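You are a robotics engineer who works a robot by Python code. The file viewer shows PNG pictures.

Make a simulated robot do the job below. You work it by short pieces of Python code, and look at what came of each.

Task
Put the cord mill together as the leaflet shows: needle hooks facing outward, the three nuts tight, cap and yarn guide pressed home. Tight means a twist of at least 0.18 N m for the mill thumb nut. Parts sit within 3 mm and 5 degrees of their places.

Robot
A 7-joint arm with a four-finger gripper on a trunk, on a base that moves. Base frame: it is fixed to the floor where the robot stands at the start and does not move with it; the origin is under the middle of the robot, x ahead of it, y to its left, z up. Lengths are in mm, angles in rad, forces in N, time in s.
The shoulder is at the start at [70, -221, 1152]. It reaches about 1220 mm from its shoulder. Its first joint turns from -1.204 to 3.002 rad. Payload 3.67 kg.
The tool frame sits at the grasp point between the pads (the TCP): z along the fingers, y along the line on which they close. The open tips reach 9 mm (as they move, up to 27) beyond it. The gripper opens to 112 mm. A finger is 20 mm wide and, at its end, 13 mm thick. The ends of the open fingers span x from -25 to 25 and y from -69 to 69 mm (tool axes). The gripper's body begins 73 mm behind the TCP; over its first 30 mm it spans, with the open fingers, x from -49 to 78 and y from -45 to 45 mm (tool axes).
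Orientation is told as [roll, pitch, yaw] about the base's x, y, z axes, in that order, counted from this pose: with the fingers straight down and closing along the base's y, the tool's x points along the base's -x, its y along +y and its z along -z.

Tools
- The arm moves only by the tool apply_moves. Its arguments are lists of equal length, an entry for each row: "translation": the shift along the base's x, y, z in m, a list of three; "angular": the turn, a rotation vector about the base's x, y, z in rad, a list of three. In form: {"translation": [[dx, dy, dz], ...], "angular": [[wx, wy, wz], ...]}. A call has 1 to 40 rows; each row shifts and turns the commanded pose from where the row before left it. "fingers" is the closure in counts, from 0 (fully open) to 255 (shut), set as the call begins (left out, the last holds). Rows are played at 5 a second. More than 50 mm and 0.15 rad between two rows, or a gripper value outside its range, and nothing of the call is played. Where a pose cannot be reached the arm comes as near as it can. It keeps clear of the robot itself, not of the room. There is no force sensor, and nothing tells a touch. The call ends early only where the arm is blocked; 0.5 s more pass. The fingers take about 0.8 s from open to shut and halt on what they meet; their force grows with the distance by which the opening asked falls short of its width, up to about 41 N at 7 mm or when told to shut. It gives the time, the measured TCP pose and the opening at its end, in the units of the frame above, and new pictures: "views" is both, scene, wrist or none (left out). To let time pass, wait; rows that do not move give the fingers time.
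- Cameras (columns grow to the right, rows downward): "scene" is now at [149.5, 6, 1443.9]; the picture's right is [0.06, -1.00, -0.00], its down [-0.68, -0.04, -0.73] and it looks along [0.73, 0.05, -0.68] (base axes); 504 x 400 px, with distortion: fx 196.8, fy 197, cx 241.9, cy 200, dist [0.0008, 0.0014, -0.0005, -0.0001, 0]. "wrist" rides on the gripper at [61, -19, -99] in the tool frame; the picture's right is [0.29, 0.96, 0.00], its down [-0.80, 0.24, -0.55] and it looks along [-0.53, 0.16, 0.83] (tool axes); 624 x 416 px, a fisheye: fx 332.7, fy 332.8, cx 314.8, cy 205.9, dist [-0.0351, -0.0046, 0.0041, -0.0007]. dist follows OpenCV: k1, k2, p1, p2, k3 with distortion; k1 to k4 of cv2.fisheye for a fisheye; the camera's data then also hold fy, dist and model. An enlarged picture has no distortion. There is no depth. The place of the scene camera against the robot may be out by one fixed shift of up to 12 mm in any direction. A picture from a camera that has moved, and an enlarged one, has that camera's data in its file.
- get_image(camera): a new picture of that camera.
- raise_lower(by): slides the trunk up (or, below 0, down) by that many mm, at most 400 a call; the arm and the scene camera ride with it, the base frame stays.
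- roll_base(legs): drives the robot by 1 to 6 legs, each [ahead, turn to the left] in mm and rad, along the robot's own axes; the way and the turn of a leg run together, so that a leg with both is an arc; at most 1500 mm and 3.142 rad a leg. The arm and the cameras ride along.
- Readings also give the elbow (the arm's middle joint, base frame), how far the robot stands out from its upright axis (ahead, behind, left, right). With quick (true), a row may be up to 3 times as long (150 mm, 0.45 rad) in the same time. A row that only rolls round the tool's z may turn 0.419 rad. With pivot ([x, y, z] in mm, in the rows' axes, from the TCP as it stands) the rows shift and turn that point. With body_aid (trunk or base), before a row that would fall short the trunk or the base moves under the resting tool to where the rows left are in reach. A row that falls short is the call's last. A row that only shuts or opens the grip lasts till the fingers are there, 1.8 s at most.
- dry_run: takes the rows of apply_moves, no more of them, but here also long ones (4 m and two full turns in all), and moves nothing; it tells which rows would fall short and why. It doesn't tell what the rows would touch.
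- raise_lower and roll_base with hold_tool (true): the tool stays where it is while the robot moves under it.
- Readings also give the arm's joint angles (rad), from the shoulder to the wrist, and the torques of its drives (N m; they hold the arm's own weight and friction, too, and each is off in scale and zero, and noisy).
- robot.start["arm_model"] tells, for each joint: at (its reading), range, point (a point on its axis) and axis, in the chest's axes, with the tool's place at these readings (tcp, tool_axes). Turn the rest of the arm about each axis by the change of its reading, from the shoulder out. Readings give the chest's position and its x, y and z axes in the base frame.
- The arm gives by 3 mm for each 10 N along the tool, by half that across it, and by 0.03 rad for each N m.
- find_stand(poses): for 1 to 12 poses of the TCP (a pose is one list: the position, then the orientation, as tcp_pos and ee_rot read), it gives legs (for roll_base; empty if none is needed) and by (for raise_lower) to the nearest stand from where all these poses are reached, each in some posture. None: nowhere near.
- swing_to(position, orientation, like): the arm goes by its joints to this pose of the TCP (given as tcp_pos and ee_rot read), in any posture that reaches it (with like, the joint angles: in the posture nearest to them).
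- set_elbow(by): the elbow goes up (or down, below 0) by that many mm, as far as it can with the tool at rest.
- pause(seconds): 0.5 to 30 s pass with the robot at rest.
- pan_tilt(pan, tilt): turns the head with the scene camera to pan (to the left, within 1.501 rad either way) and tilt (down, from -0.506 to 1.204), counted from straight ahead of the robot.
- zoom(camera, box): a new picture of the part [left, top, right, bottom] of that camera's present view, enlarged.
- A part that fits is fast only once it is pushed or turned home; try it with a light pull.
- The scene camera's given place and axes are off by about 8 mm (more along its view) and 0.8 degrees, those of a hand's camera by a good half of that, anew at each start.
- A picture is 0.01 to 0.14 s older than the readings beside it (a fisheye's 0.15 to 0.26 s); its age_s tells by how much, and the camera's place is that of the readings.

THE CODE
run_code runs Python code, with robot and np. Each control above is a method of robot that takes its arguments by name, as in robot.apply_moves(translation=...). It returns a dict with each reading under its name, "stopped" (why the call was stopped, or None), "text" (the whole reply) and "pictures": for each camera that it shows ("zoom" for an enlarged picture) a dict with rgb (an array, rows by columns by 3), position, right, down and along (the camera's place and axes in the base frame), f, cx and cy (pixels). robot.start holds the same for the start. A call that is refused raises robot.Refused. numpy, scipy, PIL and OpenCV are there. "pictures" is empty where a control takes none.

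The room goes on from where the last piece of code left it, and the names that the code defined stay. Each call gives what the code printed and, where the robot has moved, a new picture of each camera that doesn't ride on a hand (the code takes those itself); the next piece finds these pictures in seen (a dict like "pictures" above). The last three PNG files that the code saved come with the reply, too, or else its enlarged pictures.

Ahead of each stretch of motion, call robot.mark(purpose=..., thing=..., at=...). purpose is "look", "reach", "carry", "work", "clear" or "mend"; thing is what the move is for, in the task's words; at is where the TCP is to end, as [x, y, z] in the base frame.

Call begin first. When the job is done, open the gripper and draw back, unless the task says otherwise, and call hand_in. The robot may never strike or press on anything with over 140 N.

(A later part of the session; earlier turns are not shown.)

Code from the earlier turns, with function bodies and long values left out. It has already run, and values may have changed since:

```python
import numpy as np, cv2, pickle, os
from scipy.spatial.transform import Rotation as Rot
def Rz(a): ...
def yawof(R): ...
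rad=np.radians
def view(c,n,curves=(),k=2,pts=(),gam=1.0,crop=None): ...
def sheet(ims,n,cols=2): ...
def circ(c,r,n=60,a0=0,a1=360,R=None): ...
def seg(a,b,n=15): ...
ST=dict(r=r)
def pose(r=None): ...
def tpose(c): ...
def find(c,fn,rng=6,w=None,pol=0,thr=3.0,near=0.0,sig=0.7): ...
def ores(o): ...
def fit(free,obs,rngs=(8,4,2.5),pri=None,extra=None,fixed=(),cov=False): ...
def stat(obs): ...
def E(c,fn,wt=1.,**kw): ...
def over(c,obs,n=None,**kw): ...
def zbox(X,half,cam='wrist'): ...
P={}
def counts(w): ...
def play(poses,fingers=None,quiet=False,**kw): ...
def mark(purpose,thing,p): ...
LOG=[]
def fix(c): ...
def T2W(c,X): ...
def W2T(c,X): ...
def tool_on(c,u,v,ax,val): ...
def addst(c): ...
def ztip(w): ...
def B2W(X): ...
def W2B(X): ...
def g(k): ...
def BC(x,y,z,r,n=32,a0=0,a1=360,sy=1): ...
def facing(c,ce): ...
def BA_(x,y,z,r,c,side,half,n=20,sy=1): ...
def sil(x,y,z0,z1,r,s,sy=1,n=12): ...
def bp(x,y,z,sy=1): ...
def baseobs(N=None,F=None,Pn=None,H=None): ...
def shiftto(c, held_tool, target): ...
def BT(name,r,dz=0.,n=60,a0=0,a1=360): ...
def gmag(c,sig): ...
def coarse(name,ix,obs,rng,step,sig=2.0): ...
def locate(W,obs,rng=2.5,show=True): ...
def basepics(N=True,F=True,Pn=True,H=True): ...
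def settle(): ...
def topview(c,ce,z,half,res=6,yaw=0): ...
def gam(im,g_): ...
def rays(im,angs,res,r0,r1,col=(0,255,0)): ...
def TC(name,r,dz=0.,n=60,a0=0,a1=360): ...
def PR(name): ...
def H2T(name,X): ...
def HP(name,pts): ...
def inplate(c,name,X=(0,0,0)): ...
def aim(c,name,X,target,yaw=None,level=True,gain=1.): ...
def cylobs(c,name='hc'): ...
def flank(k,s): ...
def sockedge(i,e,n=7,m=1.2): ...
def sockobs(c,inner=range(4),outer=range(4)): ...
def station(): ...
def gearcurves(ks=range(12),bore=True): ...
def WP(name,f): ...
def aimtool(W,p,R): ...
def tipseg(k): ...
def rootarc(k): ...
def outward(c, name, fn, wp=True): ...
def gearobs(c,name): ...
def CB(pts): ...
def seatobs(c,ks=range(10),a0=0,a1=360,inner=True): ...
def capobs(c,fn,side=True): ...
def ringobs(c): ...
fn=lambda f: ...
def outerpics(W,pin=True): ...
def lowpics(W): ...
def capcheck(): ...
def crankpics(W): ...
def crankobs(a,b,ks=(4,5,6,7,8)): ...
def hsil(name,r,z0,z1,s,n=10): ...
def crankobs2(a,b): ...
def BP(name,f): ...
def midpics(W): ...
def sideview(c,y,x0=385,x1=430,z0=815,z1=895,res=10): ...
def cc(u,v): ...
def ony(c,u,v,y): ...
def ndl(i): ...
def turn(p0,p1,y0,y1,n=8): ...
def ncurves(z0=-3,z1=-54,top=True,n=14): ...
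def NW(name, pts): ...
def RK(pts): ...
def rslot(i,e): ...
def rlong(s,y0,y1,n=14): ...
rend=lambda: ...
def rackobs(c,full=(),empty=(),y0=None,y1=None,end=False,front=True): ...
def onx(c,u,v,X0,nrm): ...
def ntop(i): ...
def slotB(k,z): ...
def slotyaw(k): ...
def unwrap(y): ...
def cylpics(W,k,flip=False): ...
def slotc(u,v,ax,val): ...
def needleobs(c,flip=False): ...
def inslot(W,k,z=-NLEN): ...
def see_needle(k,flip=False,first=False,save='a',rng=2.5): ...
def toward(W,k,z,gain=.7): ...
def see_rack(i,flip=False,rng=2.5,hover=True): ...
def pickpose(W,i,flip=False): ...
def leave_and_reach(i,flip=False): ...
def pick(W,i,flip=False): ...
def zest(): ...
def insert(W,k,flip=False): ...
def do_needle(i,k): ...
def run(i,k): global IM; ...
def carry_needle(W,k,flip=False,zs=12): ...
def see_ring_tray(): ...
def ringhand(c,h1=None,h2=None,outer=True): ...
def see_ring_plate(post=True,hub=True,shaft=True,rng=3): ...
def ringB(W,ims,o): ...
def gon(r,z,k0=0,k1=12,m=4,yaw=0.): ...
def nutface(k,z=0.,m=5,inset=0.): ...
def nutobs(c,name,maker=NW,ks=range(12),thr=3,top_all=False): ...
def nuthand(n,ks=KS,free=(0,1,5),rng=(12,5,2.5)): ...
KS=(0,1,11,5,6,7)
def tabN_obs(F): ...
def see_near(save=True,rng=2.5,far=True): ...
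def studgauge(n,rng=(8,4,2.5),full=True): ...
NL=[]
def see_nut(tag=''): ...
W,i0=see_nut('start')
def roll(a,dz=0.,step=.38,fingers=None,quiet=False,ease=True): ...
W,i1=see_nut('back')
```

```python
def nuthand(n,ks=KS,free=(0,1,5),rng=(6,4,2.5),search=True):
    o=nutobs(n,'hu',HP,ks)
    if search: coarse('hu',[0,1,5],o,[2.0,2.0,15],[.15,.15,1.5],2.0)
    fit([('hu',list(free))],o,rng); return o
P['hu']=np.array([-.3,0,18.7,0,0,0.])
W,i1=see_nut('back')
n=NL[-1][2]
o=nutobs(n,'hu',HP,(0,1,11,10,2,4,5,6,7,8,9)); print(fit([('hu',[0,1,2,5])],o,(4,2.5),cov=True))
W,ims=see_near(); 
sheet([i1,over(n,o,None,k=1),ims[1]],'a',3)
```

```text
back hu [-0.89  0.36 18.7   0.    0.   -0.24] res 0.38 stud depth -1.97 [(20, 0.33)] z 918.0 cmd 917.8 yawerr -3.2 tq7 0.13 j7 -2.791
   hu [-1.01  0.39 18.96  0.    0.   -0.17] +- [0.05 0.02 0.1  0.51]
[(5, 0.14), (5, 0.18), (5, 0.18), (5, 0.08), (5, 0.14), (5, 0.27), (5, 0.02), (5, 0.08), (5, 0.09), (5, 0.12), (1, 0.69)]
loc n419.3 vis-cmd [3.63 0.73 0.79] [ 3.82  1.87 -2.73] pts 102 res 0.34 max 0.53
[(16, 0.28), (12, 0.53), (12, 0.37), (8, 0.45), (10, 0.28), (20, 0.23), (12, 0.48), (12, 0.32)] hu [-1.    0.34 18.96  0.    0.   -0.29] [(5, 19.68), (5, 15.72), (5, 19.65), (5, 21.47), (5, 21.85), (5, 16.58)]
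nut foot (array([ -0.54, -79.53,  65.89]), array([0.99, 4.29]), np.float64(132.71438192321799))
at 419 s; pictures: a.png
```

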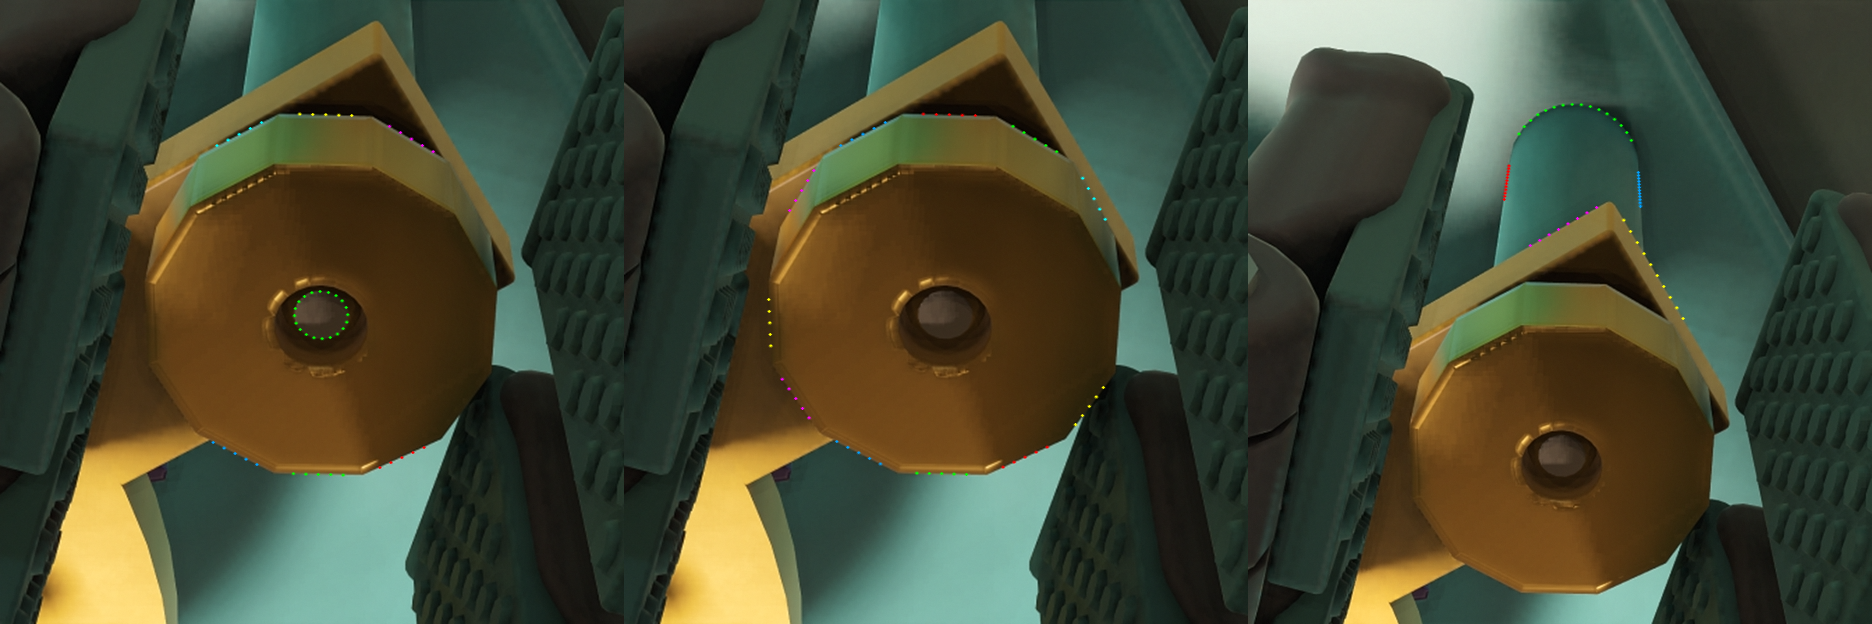

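```python
def stroke(a,f,shift=None,step=.4):
    n=int(np.ceil(abs(rad(a))/step)); u=np.r_[.5,np.ones(n-1),.5] if n>=3 else np.ones(n); u=np.cumsum(u)/u.sum()
    p,R=ST['cp'].copy(),ST['cR'].copy(); pre=[(p,R)]
    if shift is not None: p=p+shift; pre=[(p,R),(p,R)]
    return play(pre+[(p,R@Rz(rad(a)*x)) for x in u],f)
sh=tpose(W)[1]@np.array([-.3,.3,0]); print(sh)
stroke(330,209,sh); settle()
W,i1=see_nut('650')
sheet([i1,view(zbox(B2W([0,0,50]),150,'scene'),None,k=1.5)],'a',2)
```

```text
[-0.04  0.42  0.  ]
t 423.6 p [ 532.97 -228.65  918.  ] yaw 80.6 err [ 2.29 -0.81  0.19] mrad [ 4.2  2.4 -1.8] w 21.8 j [1.421, 1.089, 1.723, 2.33, 1.538, 1.632, 2.967] tq [32.03, 5.71, 17.47, 1.15, -0.49, 0.22, 0.02] 
650 hu [  0.72   0.69  18.96   0.     0.   -11.56] res 0.37 stud depth -2.66 [(7, 0.32)] z 918.0 cmd 917.8 yawerr -1.8 tq7 -0.19 j7 2.965
at 424 s; pictures: scene, a.png
```

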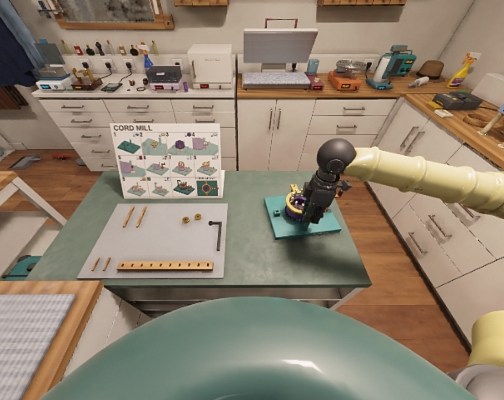

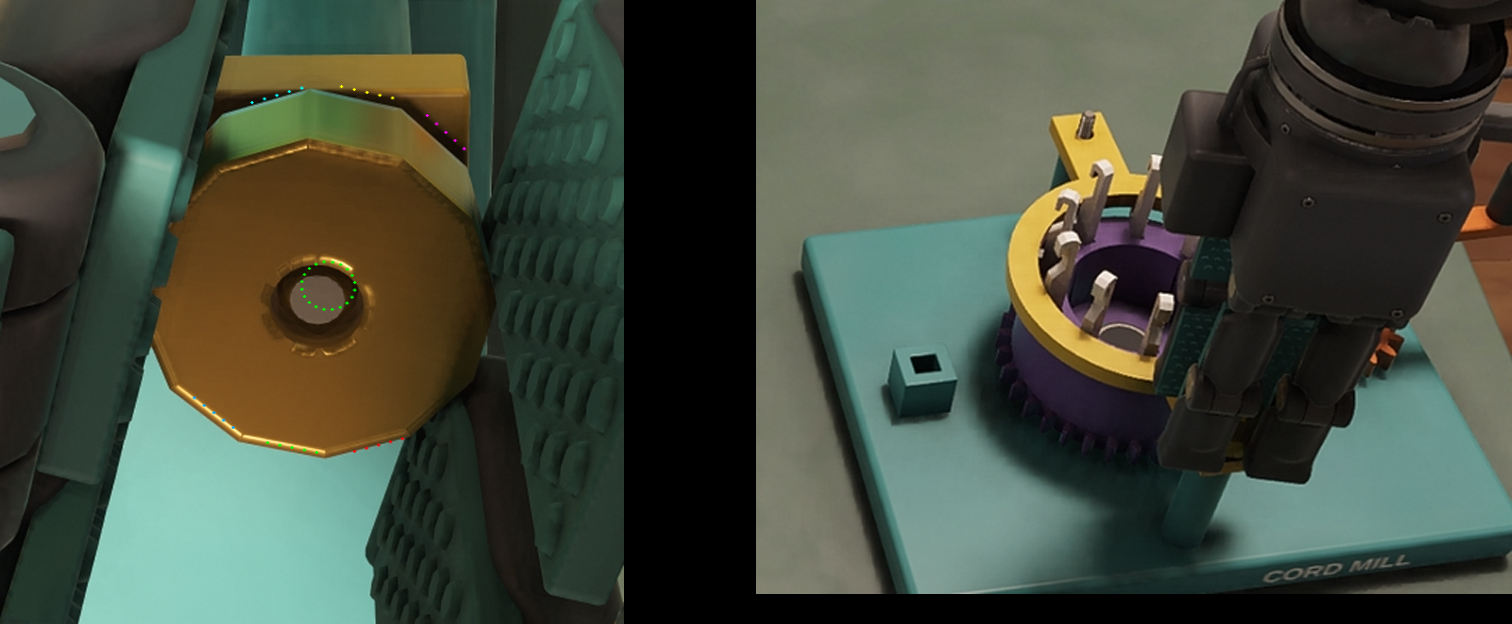

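```python
def nuthand(n,ks=KS,free=(0,1,5),rng=(4,2.5),search=True):
    h0=P['hu'].copy(); best=None
    for y in ((-12,-6,0,6,12) if search else (0,)):
        P['hu']=h0.copy(); P['hu'][5]=(h0[5]+y+15)%30-15
        o=nutobs(n,'hu',HP,ks)+[E(n,HP('hu',circ([0,0,-.1],3.2,9,120,240)),thr=3,wt=.6)]
        if search: coarse('hu',[0,1],o,[2.0,1.6],[.1,.1],1.6)
        fit([('hu',list(free))],o,rng); sc=sum(np.exp(-ores(x)**2/1.0).sum() for x in o[:-1])
        if best is None or sc>best[0]: best=(sc,P['hu'].copy(),o)
    P['hu']=best[1]; return best[2]
P['hu']=np.array([0,0,19.6,0,0,0.])
W,i1=see_nut('650')
sheet([i1,view(NL[-1][2],None,k=1)],'a',2)
```

```text
650 hu [ -0.19   0.1   19.6    0.     0.   -11.27] res 0.50 stud depth -1.08 [(20, 0.25)] z 918.0 cmd 917.8 yawerr -1.8 tq7 -0.19 j7 2.965
at 424 s; pictures: a.png
```

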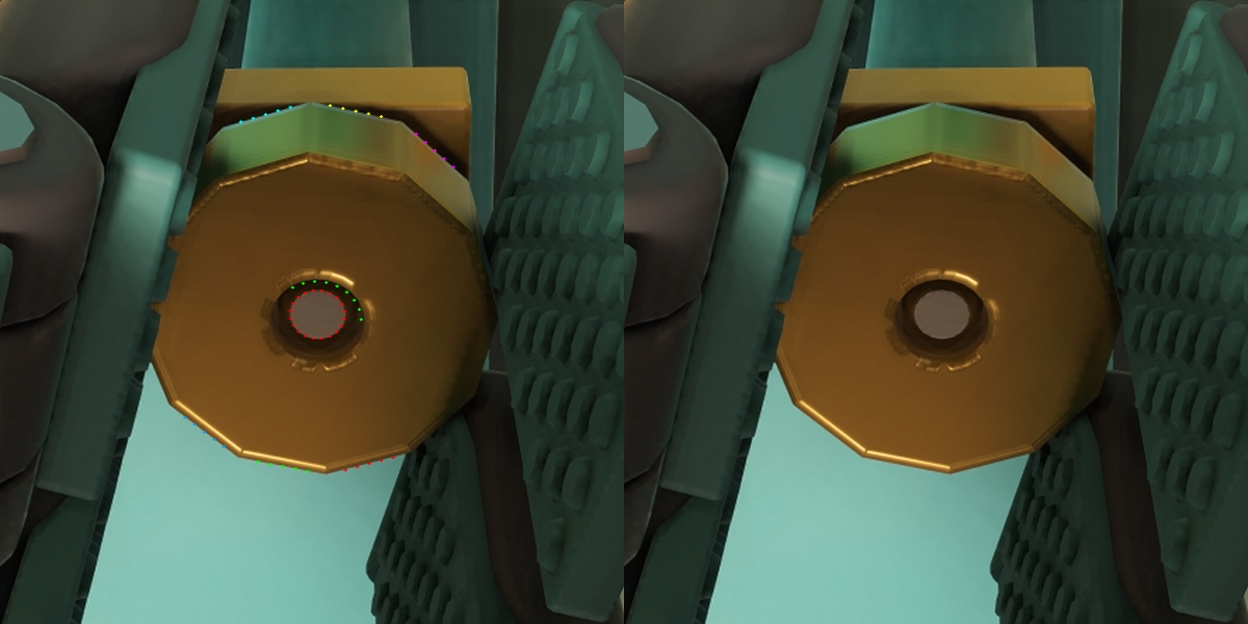

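```python
roll(-330,step=.4,fingers=193,quiet=True)
stroke(330,210); settle()
P['hu']=np.array([-.2,0.1,20.2,0,0,-10.])
W,i1=see_nut('980')
sheet([i1,view(NL[-1][2],None,k=1),view(zbox(B2W([0,0,50]),150,'scene'),None,k=1.2)],'a',3)
```

```text
t 432.5 p [ 532.87 -228.62  918.2 ] yaw 80.5 err [ 2.19 -0.79  0.39] mrad [ 0.6 -1.  -3.8] w 22.2 j [1.391, 1.086, 1.744, 2.332, 1.52, 1.642, 2.969] tq [29.2, 5.09, 17.24, 1.51, -0.22, -0.15, -0.26] 
980 hu [ 0.1   0.02 20.2   0.    0.    1.13] res 0.68 stud depth -0.27 [(20, 0.45)] z 918.2 cmd 917.8 yawerr -1.8 tq7 0.03 j7 2.967
at 433 s; pictures: scene, a.png
```

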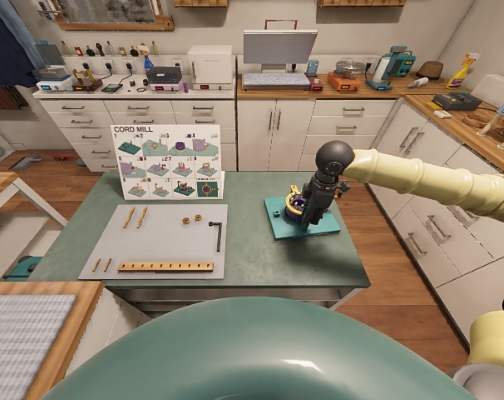

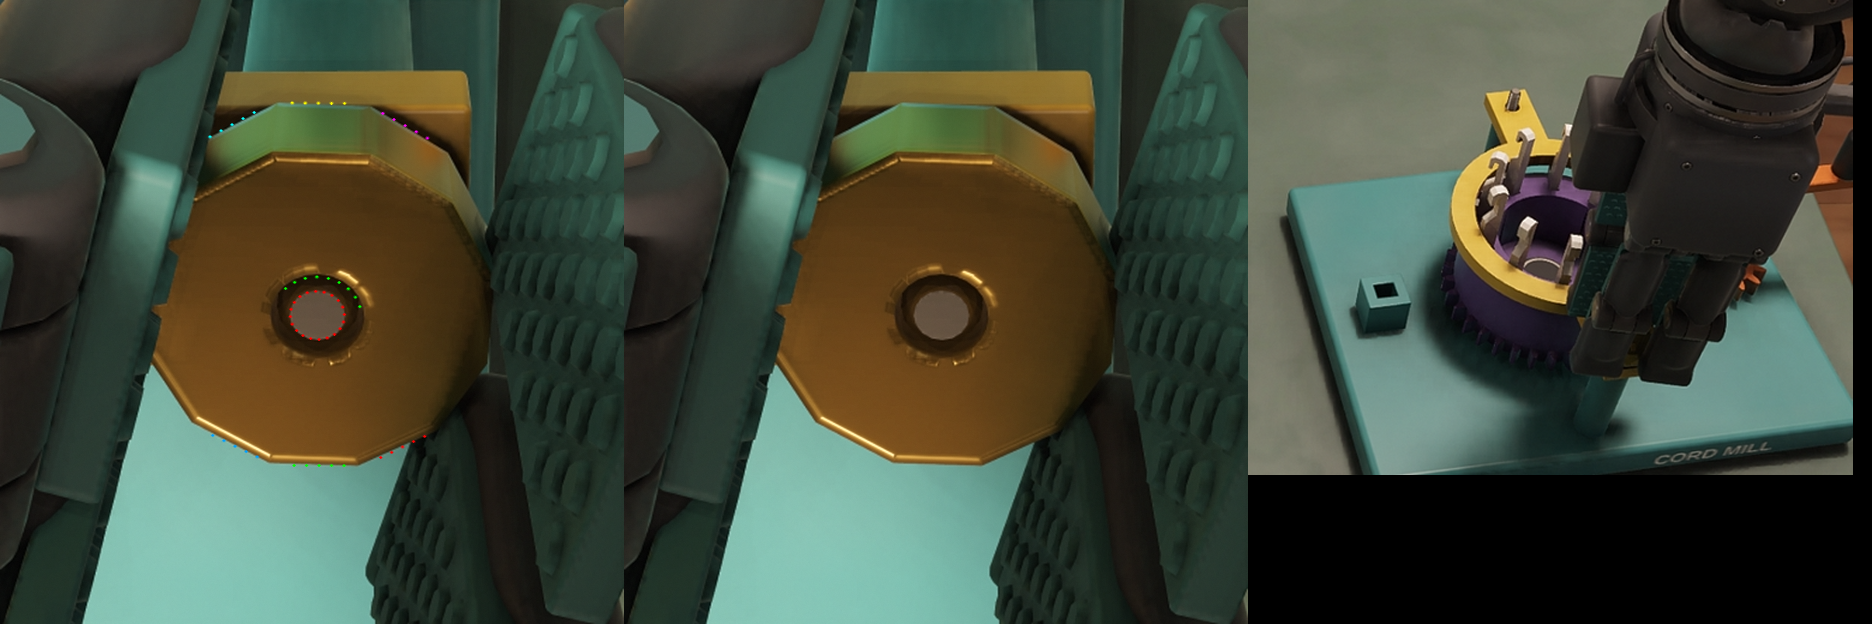

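```python
roll(-300,step=.4,fingers=193,quiet=True)
stroke(100,211,step=.3); settle()
P['hu']=np.array([-.2,0.1,20.6,0,0,0.])
W,i1=see_nut('1080')
sheet([i1,view(NL[-1][2],None,k=1),view(zbox(B2W([0,0,50]),150,'scene'),None,k=1.2)],'a',3)
```

```text
t 439.1 p [ 534.27 -228.07  920.  ] yaw -79.5 err [ 3.58 -0.24  2.19] mrad [ 0.5  2.  -3.3] w 22.8 j [1.438, 1.089, 1.695, 2.33, 1.534, 1.621, -0.522] tq [28.93, 4.51, 15.52, 1.33, -0.25, 0.6, 0.01] 
1080 hu [ 0.08  0.05 20.6   0.    0.   -4.67] res 0.66 stud depth 0.08 [(20, 0.57)] z 920.0 cmd 917.8 yawerr -1.3 tq7 -0.2 j7 -0.524
at 440 s; pictures: scene, a.png
```

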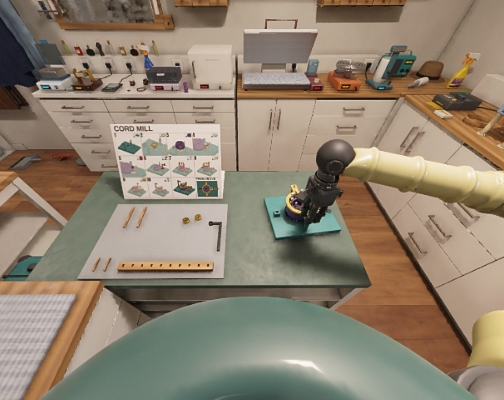

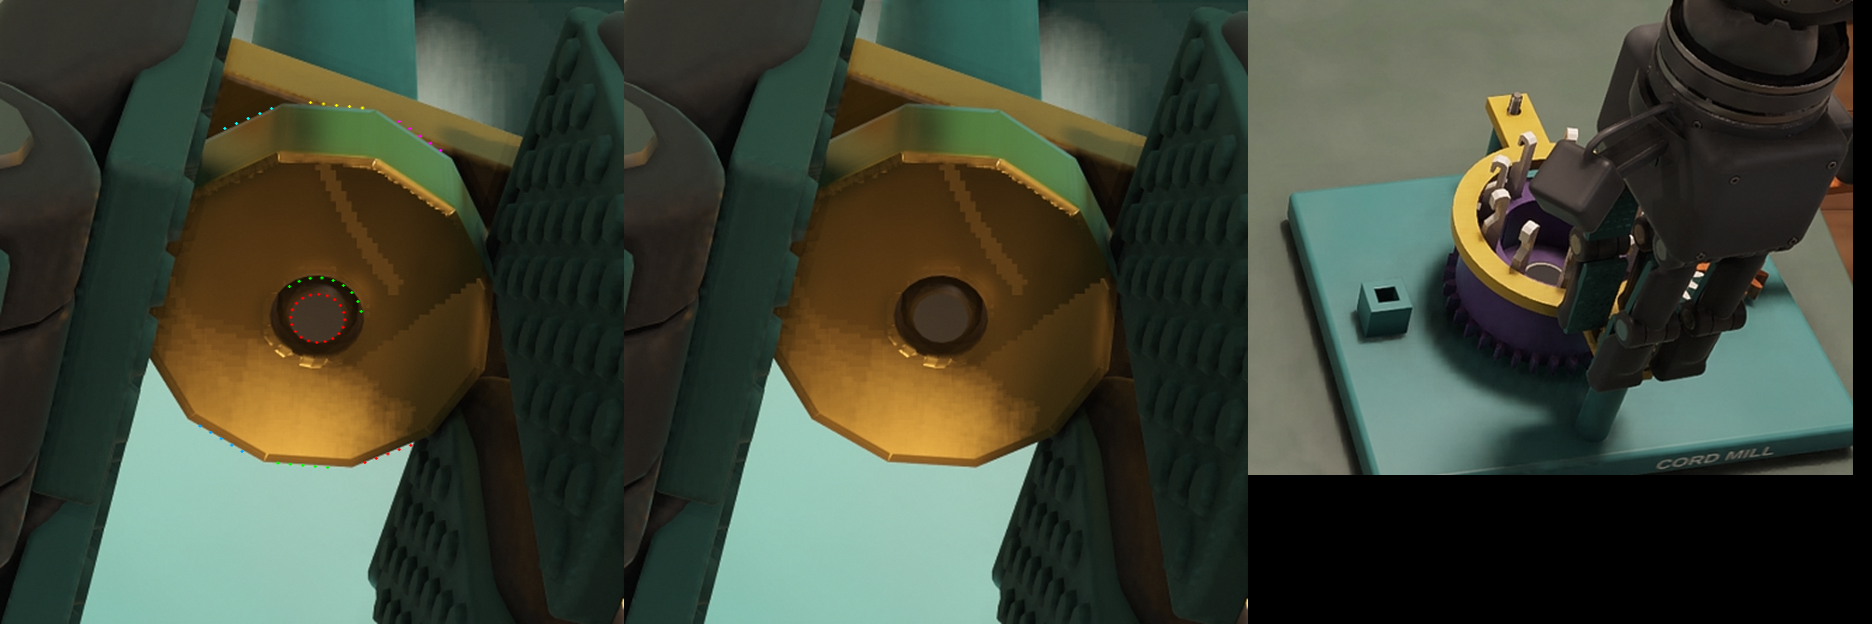

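```python
def nutangle(n):
    """corner angle of the nut from the far top edges only"""
    h=P['hu'].copy(); o=nutobs(n,'hu',HP,(0,1,11)); fit([('hu',[0,1,5])],o,(6,3,2)); a=P['hu'][5]; P['hu']=h; return a
ims=[]
for k in (1,2):
    roll(45,step=.2,ease=False); settle(); W,i1=see_nut('+%d'%(45*k)); print('angle',nutangle(NL[-1][2])); ims.append(i1)
    e=Rot.from_matrix(pose()[1]@ST['cR'].T).as_rotvec()[2]*1e3
    if e>2 or P['hu'][5]>3: break
sheet(ims,'a',3)
```

```text
t 440.9 p [ 533.51 -227.45  918.8 ] yaw -124.2 err [2.82 0.39 0.99] mrad [-1.8  2.3  2. ] w 22.8 j [1.44, 1.089, 1.7, 2.332, 1.539, 1.627, 0.262] tq [30.64, 5.44, 17.36, 2.51, -0.21, 0.75, 0.03] 
+45 hu [ 0.08  0.03 20.6   0.    0.   -0.8 ] res 0.70 stud depth 0.20 [(19, 0.34)] z 918.8 cmd 917.8 yawerr -0.0 tq7 -0.1 j7 0.262
angle -2.8739003238199863
t 442.5 p [ 533.48 -227.55  918.7 ] yaw -169.1 err [2.8  0.29 0.89] mrad [-1.5  1.7  3.4] w 22.8 j [1.487, 1.091, 1.667, 2.33, 1.56, 1.62, 1.044] tq [29.84, 5.03, 15.79, 1.19, -0.35, 0.71, 0.06] 
+90 hu [ 0.23  0.01 20.6   0.    0.    0.4 ] res 0.47 stud depth 0.29 [(20, 0.31)] z 918.7 cmd 917.8 yawerr -3.6 tq7 0.0 j7 1.051
angle -1.9230663266243613
at 443 s; pictures: scene, a.png
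```

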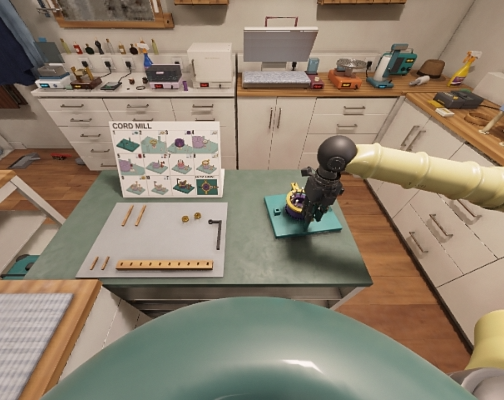

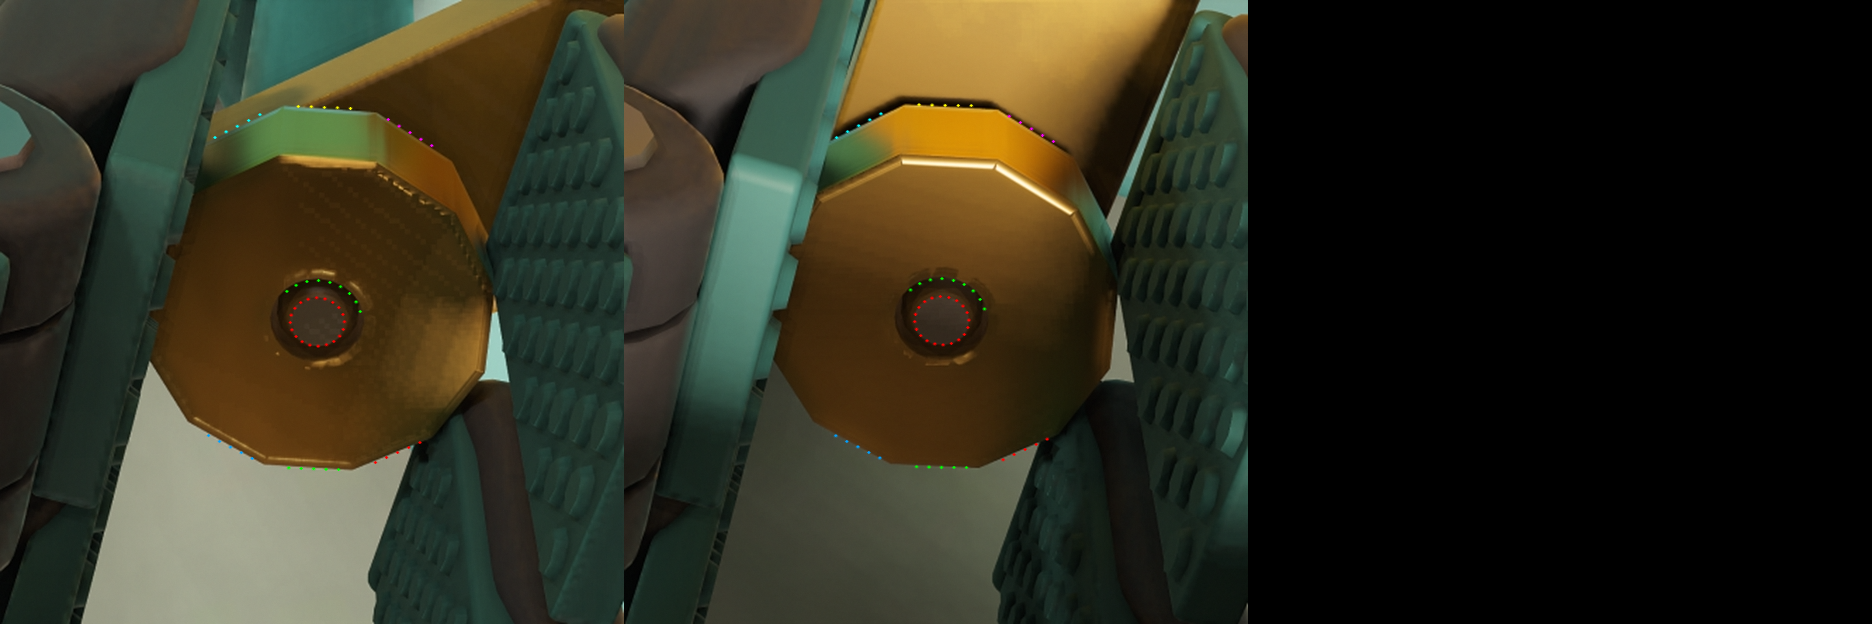

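```python
ims=[]
for k in (1,2):
    roll(50,step=.22,ease=False); settle(); W,i1=see_nut('+%d'%(90+50*k)); a=nutangle(NL[-1][2]); print('angle',a); ims.append(i1)
    e=Rot.from_matrix(pose()[1]@ST['cR'].T).as_rotvec()[2]*1e3
    if e>3 or not -5<a<2: break
ims.append(view(zbox(B2W([0,0,50]),150,'scene'),None,k=1.2))
sheet(ims,'a',3)
```

```text
t 444.2 p [ 533.58 -227.57  918.7 ] yaw 140.8 err [2.89 0.26 0.89] mrad [2.1 3.8 1. ] w 23.3 j [1.485, 1.091, 1.669, 2.328, 1.562, 1.618, 1.916] tq [29.69, 1.76, 16.85, 1.44, -0.19, -0.5, 0.15] 
+140 hu [ 0.25  0.02 20.6   0.    0.    0.68] res 0.24 stud depth 0.36 [(20, 0.26)] z 918.7 cmd 917.8 yawerr 0.0 tq7 0.06 j7 1.92
angle 1.7618549811328312
t 445.9 p [ 533.46 -227.64  918.8 ] yaw 90.6 err [2.77 0.19 0.99] mrad [ 3.4  0.5 -1.3] w 22.1 j [1.515, 1.094, 1.656, 2.332, 1.58, 1.616, 2.793] tq [29.2, 0.44, 17.14, 1.4, -0.13, -0.29, 0.13] 
+190 hu [ 0.25  0.01 20.6   0.    0.   -8.23] res 0.45 stud depth 0.27 [(20, 0.17)] z 918.8 cmd 917.8 yawerr -4.3 tq7 -0.1 j7 2.796
angle -7.011860431676814
at 446 s; pictures: scene, a.png
```

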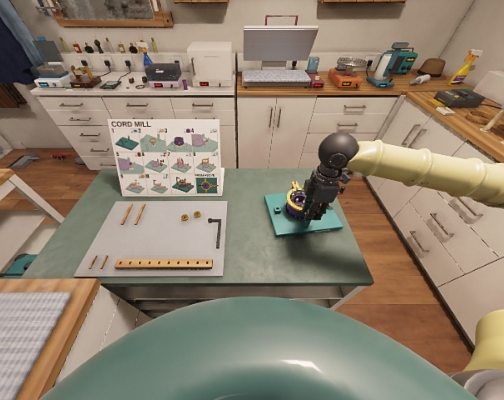

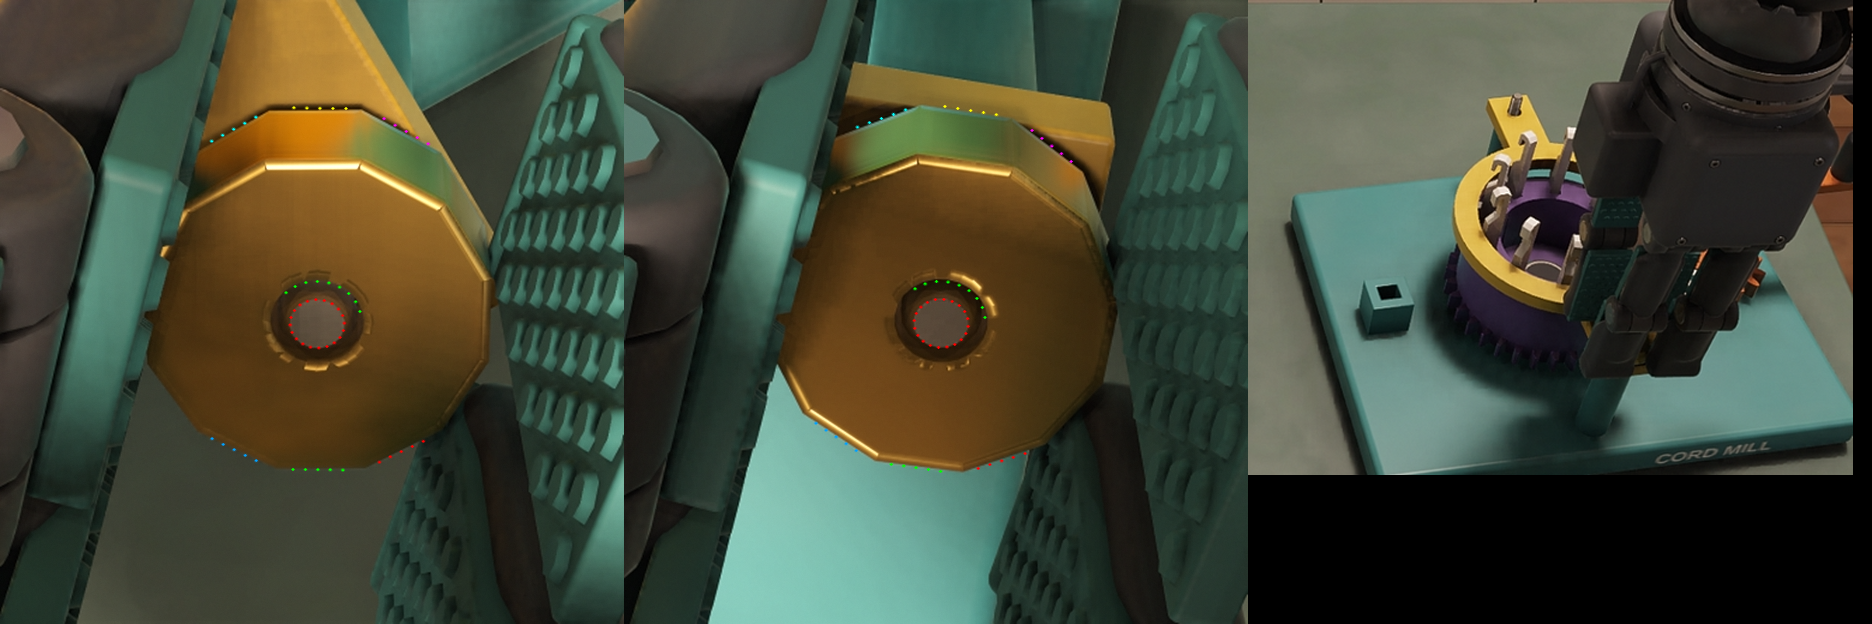

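```python
def rep(tag,n=2):
    T=[ST['r']['joint torques'][6]];Y=[Rot.from_matrix(pose()[1]@ST['cR'].T).as_rotvec()[2]*1e3]
    for i in range(n):
        settle(); T.append(ST['r']['joint torques'][6]); Y.append(Rot.from_matrix(pose()[1]@ST['cR'].T).as_rotvec()[2]*1e3)
    W,im=see_nut(tag); a=nutangle(NL[-1][2]); print('   tq',T,'yawerr',np.round(Y,1),'angle %.1f'%a,'w',ST['r']['grip_width']); return W,im
ims=[]
stroke(5,255,step=.1); W,im=rep('firm5',1); ims.append(im)
roll(5,step=.1); W,im=rep('firm10',1); ims.append(im)
ims.append(view(zbox(B2W([0,0,50]),150,'scene'),None,k=1.2))
sheet(ims,'a',3)
```

```text
t 447.4 p [ 533.46 -227.64  918.7 ] yaw 85.9 err [2.77 0.19 0.89] mrad [5.6 0.3 4. ] w 22.1 j [1.518, 1.094, 1.651, 2.332, 1.58, 1.611, 2.875] tq [28.06, 3.88, 16.44, 1.36, -0.27, 0.41, -0.05] 
firm5 hu [ 0.21 -0.02 20.6   0.    0.   -0.54] res 0.68 stud depth 0.30 [(20, 0.29)] z 918.7 cmd 917.8 yawerr 3.0 tq7 0.15 j7 2.876
   tq [-0.05, 0.15] yawerr [4. 3.] angle -2.5 w 22.1
t 448.6 p [ 533.46 -227.64  918.7 ] yaw 80.8 err [2.77 0.19 0.89] mrad [ 2.7 -0.4  2.2] w 21.4 j [1.524, 1.094, 1.646, 2.332, 1.58, 1.611, 2.965] tq [28.28, 2.9, 16.36, 0.91, -0.53, 0.46, 0.04] 
firm10 hu [ 0.17  0.   20.6   0.    0.   -0.06] res 0.72 stud depth 0.28 [(20, 0.33)] z 918.7 cmd 917.8 yawerr 2.2 tq7 -0.1 j7 2.967
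   tq [0.04, -0.1] yawerr [2.2 2.2] angle 2.2 w 21.4
at 449 s; pictures: scene, a.png
```

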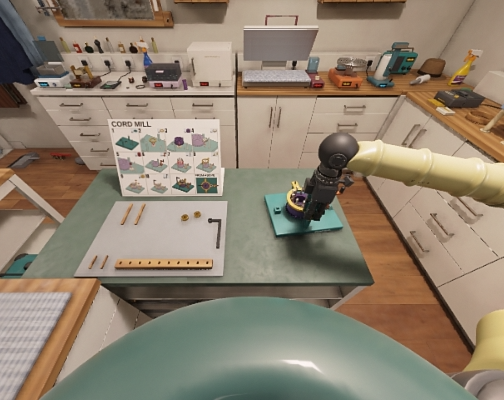

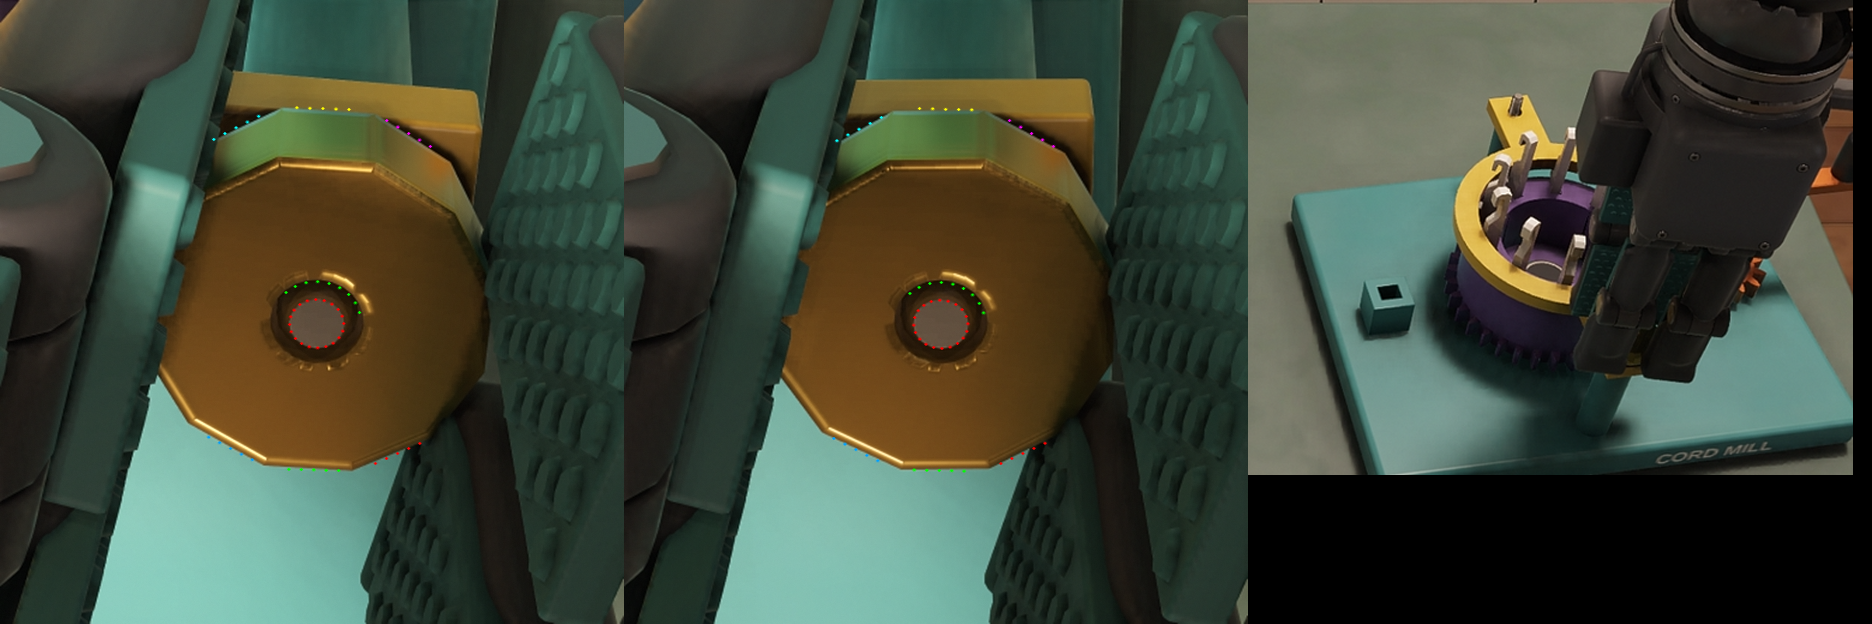

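```python
Q=[]
for i in range(5):
    settle(); r=ST['r']; Q.append([r['joint torques'][6],Rot.from_matrix(pose()[1]@ST['cR'].T).as_rotvec()[2]*1e3,r['joint angles'][6],r['grip_width']])
print(np.array(Q))
W,im=see_nut('hold'); print(nutangle(NL[-1][2]))
print([(t[0],t[1]['t']) for t in NL])
a=[t[1] for t in NL if t[0] in('start','320','+190','firm5','firm10','hold')]
sheet([view(c,None,k=2.4,crop=(180,60,440,350)) for c in a],'a',3)
# baseline of the yaw error in free air
b=np.array([[l[0],Rot.from_matrix(l[4]@l[2].T).as_rotvec()[2]*1e3,l[7][6],l[8][6]] for l in LOG[-120:-16]])
print(b[:,1].mean(),b[:,1].std(),np.polyfit(b[:,2],b[:,1],1),np.polyfit(b[:,2],b[:,3],1))
```

```text
[[-0.06  2.22  2.97 21.4 ]
 [ 0.    2.22  2.97 21.4 ]
 [-0.1   2.22  2.97 21.4 ]
 [-0.09  2.22  2.97 21.4 ]
 [ 0.17  2.22  2.97 21.4 ]]
hold hu [ 0.21  0.02 20.6   0.    0.   -0.75] res 0.56 stud depth 0.36 [(20, 0.28)] z 918.7 cmd 917.8 yawerr 2.2 tq7 0.17 j7 2.967
2.245855357739794
[('start', 409.2), ('120', 411.7), ('320', 414.7), ('back', 419.3), ('back', 419.3), ('650', 424.1), ('650', 424.1), ('980', 433.0), ('1080', 439.7), ('+45', 441.4), ('+90', 443.0), ('+140', 444.7), ('+190', 446.4), ('firm5', 447.9), ('firm10', 449.1), ('hold', 451.6)]
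-0.5401724796371767 3.2674871994085244 [ 0.26 -0.6 ] [-0.   -0.03]
at 452 s; pictures: scene, a.png
```

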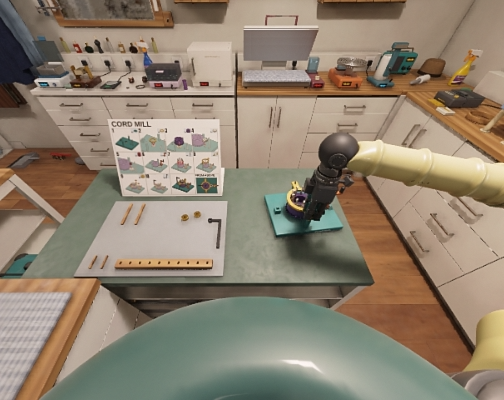

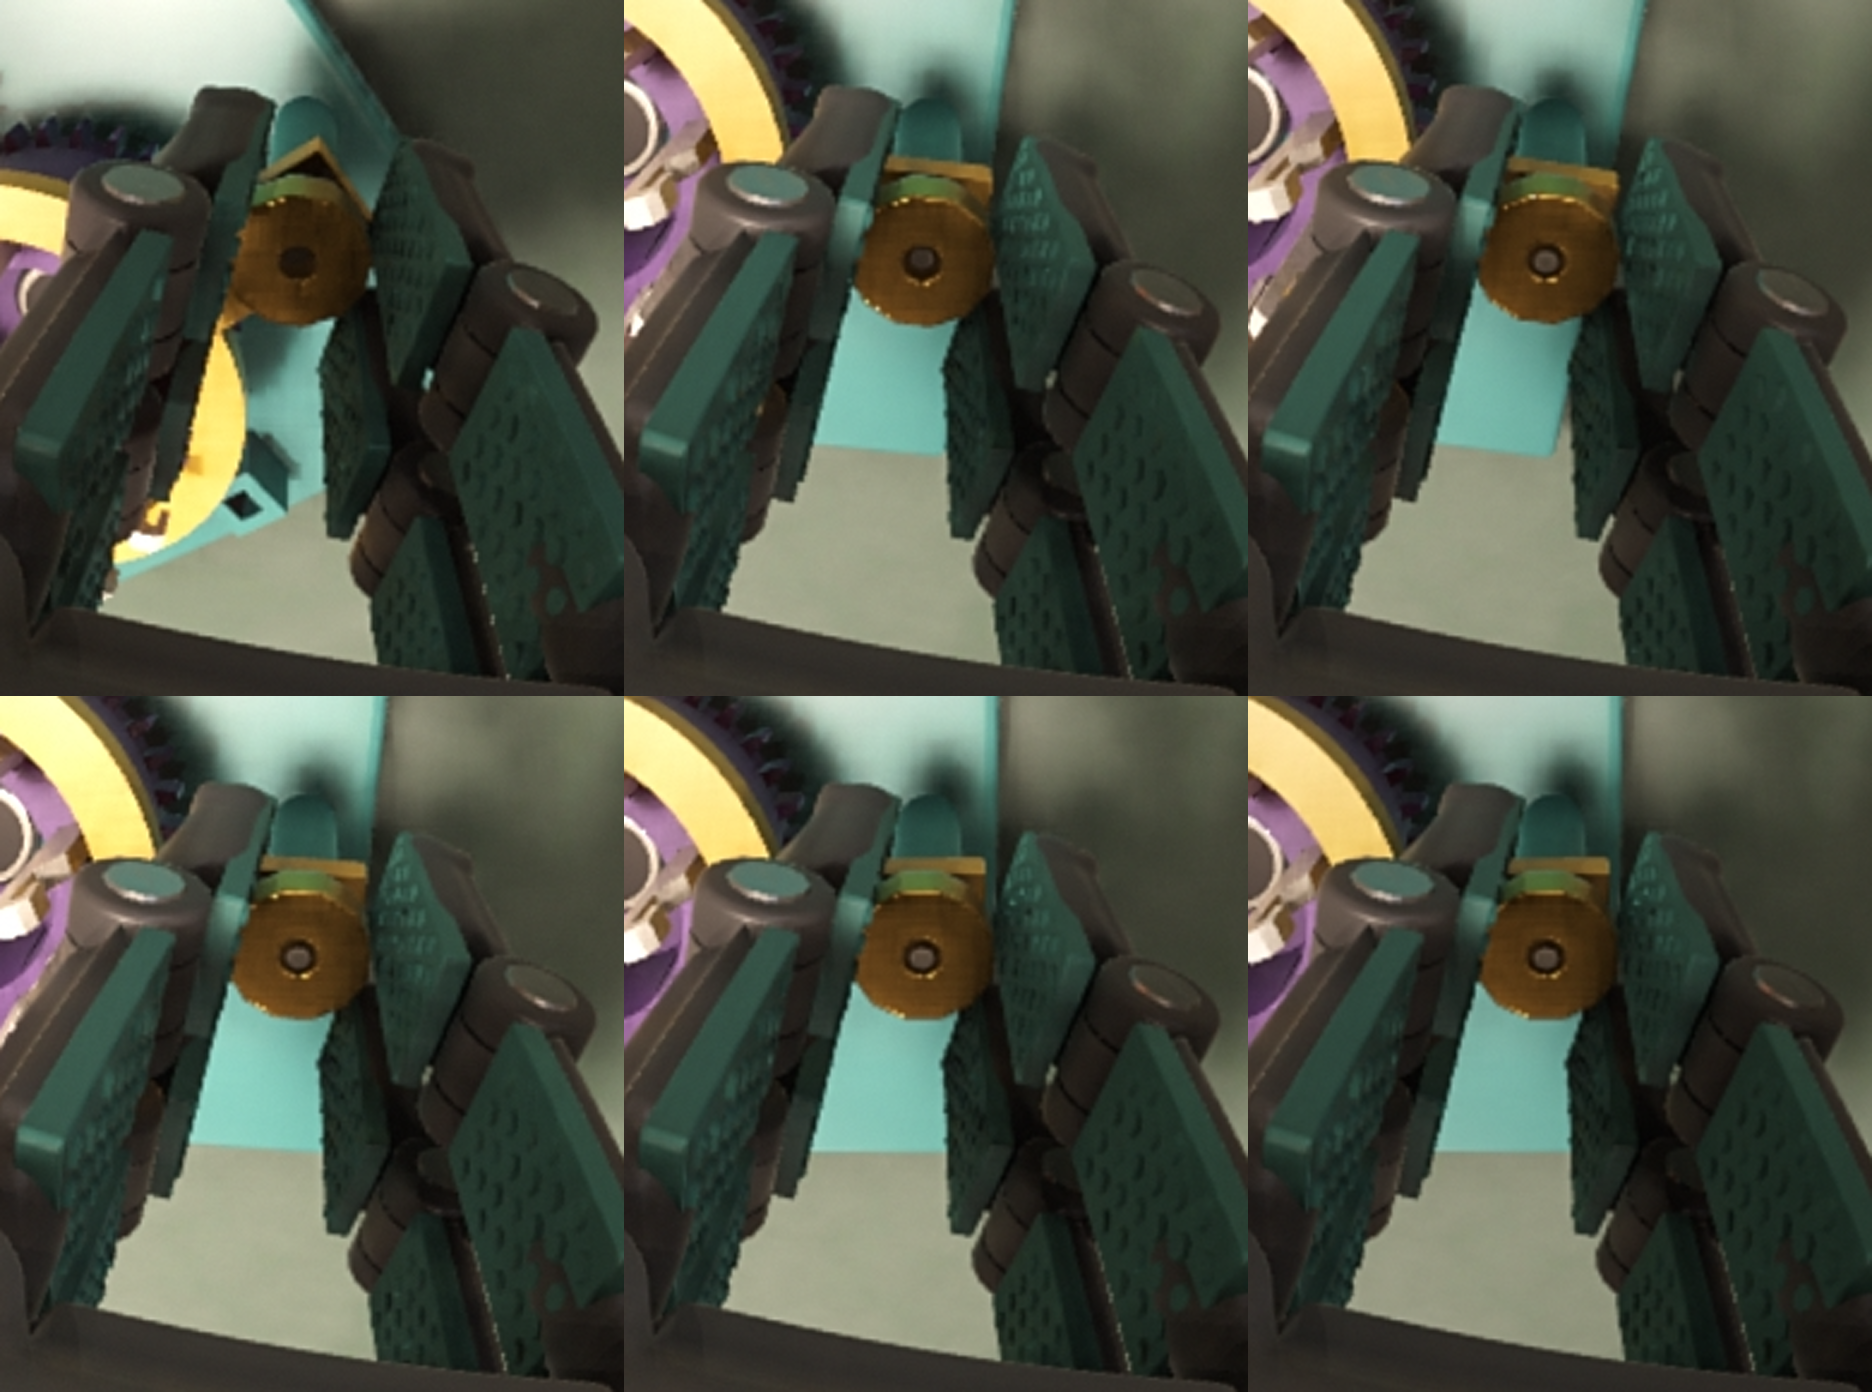

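```python
def linefit(c,a,b,rng=8,n=30,**kw):
    """edge near the 3D segment a-b (tool frame); returns its direction angle (mrad) in the tool's xy plane and its middle"""
    fix(c); a=np.array(a,float);b=np.array(b,float)
    for r_ in (rng,3):
        o=find(c,lambda c:T2W(c,seg(a,b,n)),r_,**kw); X=np.array([tool_on(c,u,v,2,a[2]) for u,v in o['q']])[:,:2]
        for it in range(3):
            m=X.mean(0); d=np.linalg.svd(X-m)[2][0]; d*=np.sign(d@(b-a)[:2]); e=(X-m)@[-d[1],d[0]]; X=X[np.abs(e)<max(2*np.median(np.abs(e)),.02)]
        a=np.r_[m+d*((a[:2]-m)@d),a[2]]; b=np.r_[m+d*((b[:2]-m)@d),b[2]]
    return np.arctan2(d[1],d[0])*1e3,a,b,len(X)
ims=[]
for tag,Wk,n in NL[-4:]:
    ang={'+190':-7.3,'firm5':-2.5,'firm10':2.2,'hold':2.2}[tag]; h=P['hu'].copy(); P['hu'][5]=ang; out=[];cv=[]
    for k in (0,1,11):
        s=H2T('hu',nutface(k,0,inset=.12)()); t_,a,b,m=linefit(n,s[0],s[-1],6,20,thr=3); out.append(((t_+30*k*17.4533+261.8)%523.6)-261.8); cv.append(T2W(n,seg(a,b,6)))
    P['hu']=h
    tb=W2T(n,B2W([[8,-91.5,55.9],[-6,-91.5,55.9]])); t2,a,b,m=linefit(n,tb[0],tb[1],22,30,thr=4,w=(1,0,-1)); cv.append(T2W(n,seg(a,b,10)))
    print(tag,'cmd yaw %.1f'%(yawof(Wk['cR'])*1e3),'nut',np.round(out,1),round(np.mean(out),1),'tab %.1f'%t2,m)
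    ims.append(view(n,None,cv,k=.75))
sheet(ims,'a',4)
```

```text
Traceback (most recent call last):
  File "code137", line 14, in <module>
    s=H2T('hu',nutface(k,0,inset=.12)()); t_,a,b,m=linefit(n,s[0],s[-1],6,20,thr=3); out.append(((t_+30*k*17.4533+261.8)%523.6)-261.8); cv.append(T2W(n,seg(a,b,6)))
                                                   ~~~~~~~^^^^^^^^^^^^^^^^^^^^^^^^^
  File "code137", line 5, in linefit
    o=find(c,lambda c:T2W(c,seg(a,b,n)),r_,**kw); X=np.array([tool_on(c,u,v,2,a[2]) for u,v in o['q']])[:,:2]
                                                    ~~~~~~~~~~~~~~~~~~~~~~~~~~~~~~~~~~~~~~~~~~~~~~~~~~~^^^^^^
IndexError: too many indices for array: array is 1-dimensional, but 2 were indexed
at 452 s; pictures: none, as the robot has not moved
```

```python
ims=[]
for tag,Wk,n in NL[-4:]:
    ang={'+190':-7.3,'firm5':-2.5,'firm10':2.2,'hold':2.2}[tag]; h=P['hu'].copy(); P['hu'][5]=ang; out=[];cv=[]
    for k in (0,1,11,10):
        s=H2T('hu',nutface(k,0,inset=.2)())
        try: t_,a,b,m=linefit(n,s[0],s[-1],9,20,thr=2,w=(.5,0,-.5)); out.append(((t_+30*k*17.4533+261.8)%523.6)-261.8); cv.append(T2W(n,seg(a,b,6)))
        except Exception as e: out.append(np.nan)
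    P['hu']=h
    tb=W2T(n,B2W([[8,-91.5,55.9],[-6,-91.5,55.9]]))
    try: t2,a,b,m=linefit(n,tb[0],tb[1],25,30,thr=4,w=(1,0,-1)); cv.append(T2W(n,seg(a,b,10)))
    except Exception as e: t2=np.nan
    print(tag,'cmd yaw %.1f'%(yawof(Wk['cR'])*1e3),'nut',np.round(out,1),round(np.nanmean(out),1),'tab %.1f'%t2,m)
    ims.append(view(n,None,cv,k=.75))
sheet(ims,'a',4)
```

```text
+190 cmd yaw 1583.0 nut [-136.9 -140.8 -138.4 -134.4] -137.6 tab 3015.5 9
firm5 cmd yaw 1495.7 nut [-216.8 -217.7 -218.9 -208.6] -215.5 tab 2927.9 13
firm10 cmd yaw 1408.5 nut [220.3 223.4 225.4 231.3] 225.1 tab 2799.0 12
hold cmd yaw 1408.5 nut [220.3 220.7 224.  232.5] 224.4 tab 2782.1 12
at 452 s; pictures: a.png
```

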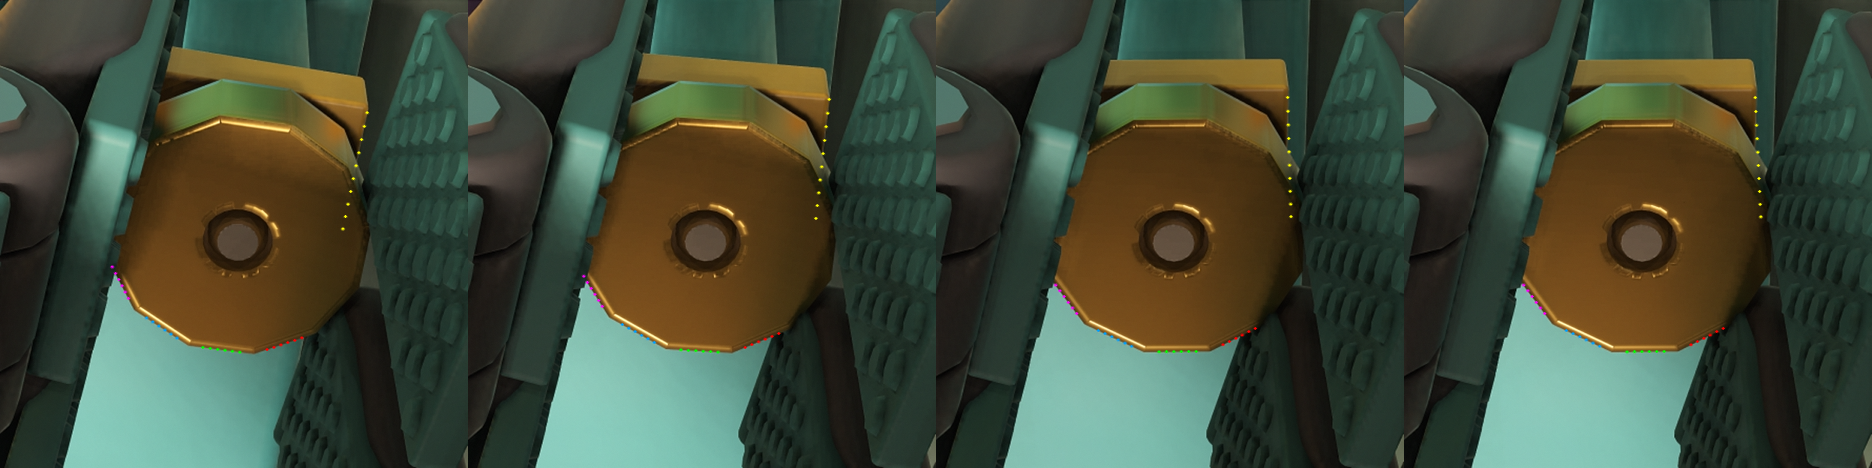

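```python
ims=[]
for tag,Wk,n in NL[-4:]:
    cv=[];cw=[];out=[]
    tb=W2T(n,B2W([[11.25,-73,55.9],[11.25,-88,55.9]])); t2,a,b,m=linefit(n,tb[0],tb[1],25,40,thr=4,w=(1,0,-1)); cv.append(T2W(n,seg(a,b,10))); out.append(t2)
    for A_,B_ in (([-111,-55,-1],[-111,-88,-1]),([30,-97,-1],[110,-97,-1])):
        tb=W2T(Wk,B2W([A_,B_])); t2,a,b,m=linefit(Wk,tb[0],tb[1],5,50,thr=3,w=(-1,.3,.7)); cw.append(T2W(Wk,seg(a,b,10))); out.append(t2)
    print(tag,'cmd yaw %.1f'%(yawof(Wk['cR'])*1e3),np.round(out,1))
    ims+=[view(n,None,cv,k=.75),view(Wk,None,cw,k=1.2,crop=(120,0,500,390))]
sheet(ims,'a',4)
```

```text
+190 cmd yaw 1583.0 [1449.4 1439.6 -120.5]
firm5 cmd yaw 1495.7 [1369.2 1368.8 -201.4]
firm10 cmd yaw 1408.5 [1278.9 1284.3 -293.8]
hold cmd yaw 1408.5 [1278.4 1276.7 -295. ]
at 452 s; pictures: a.png
```

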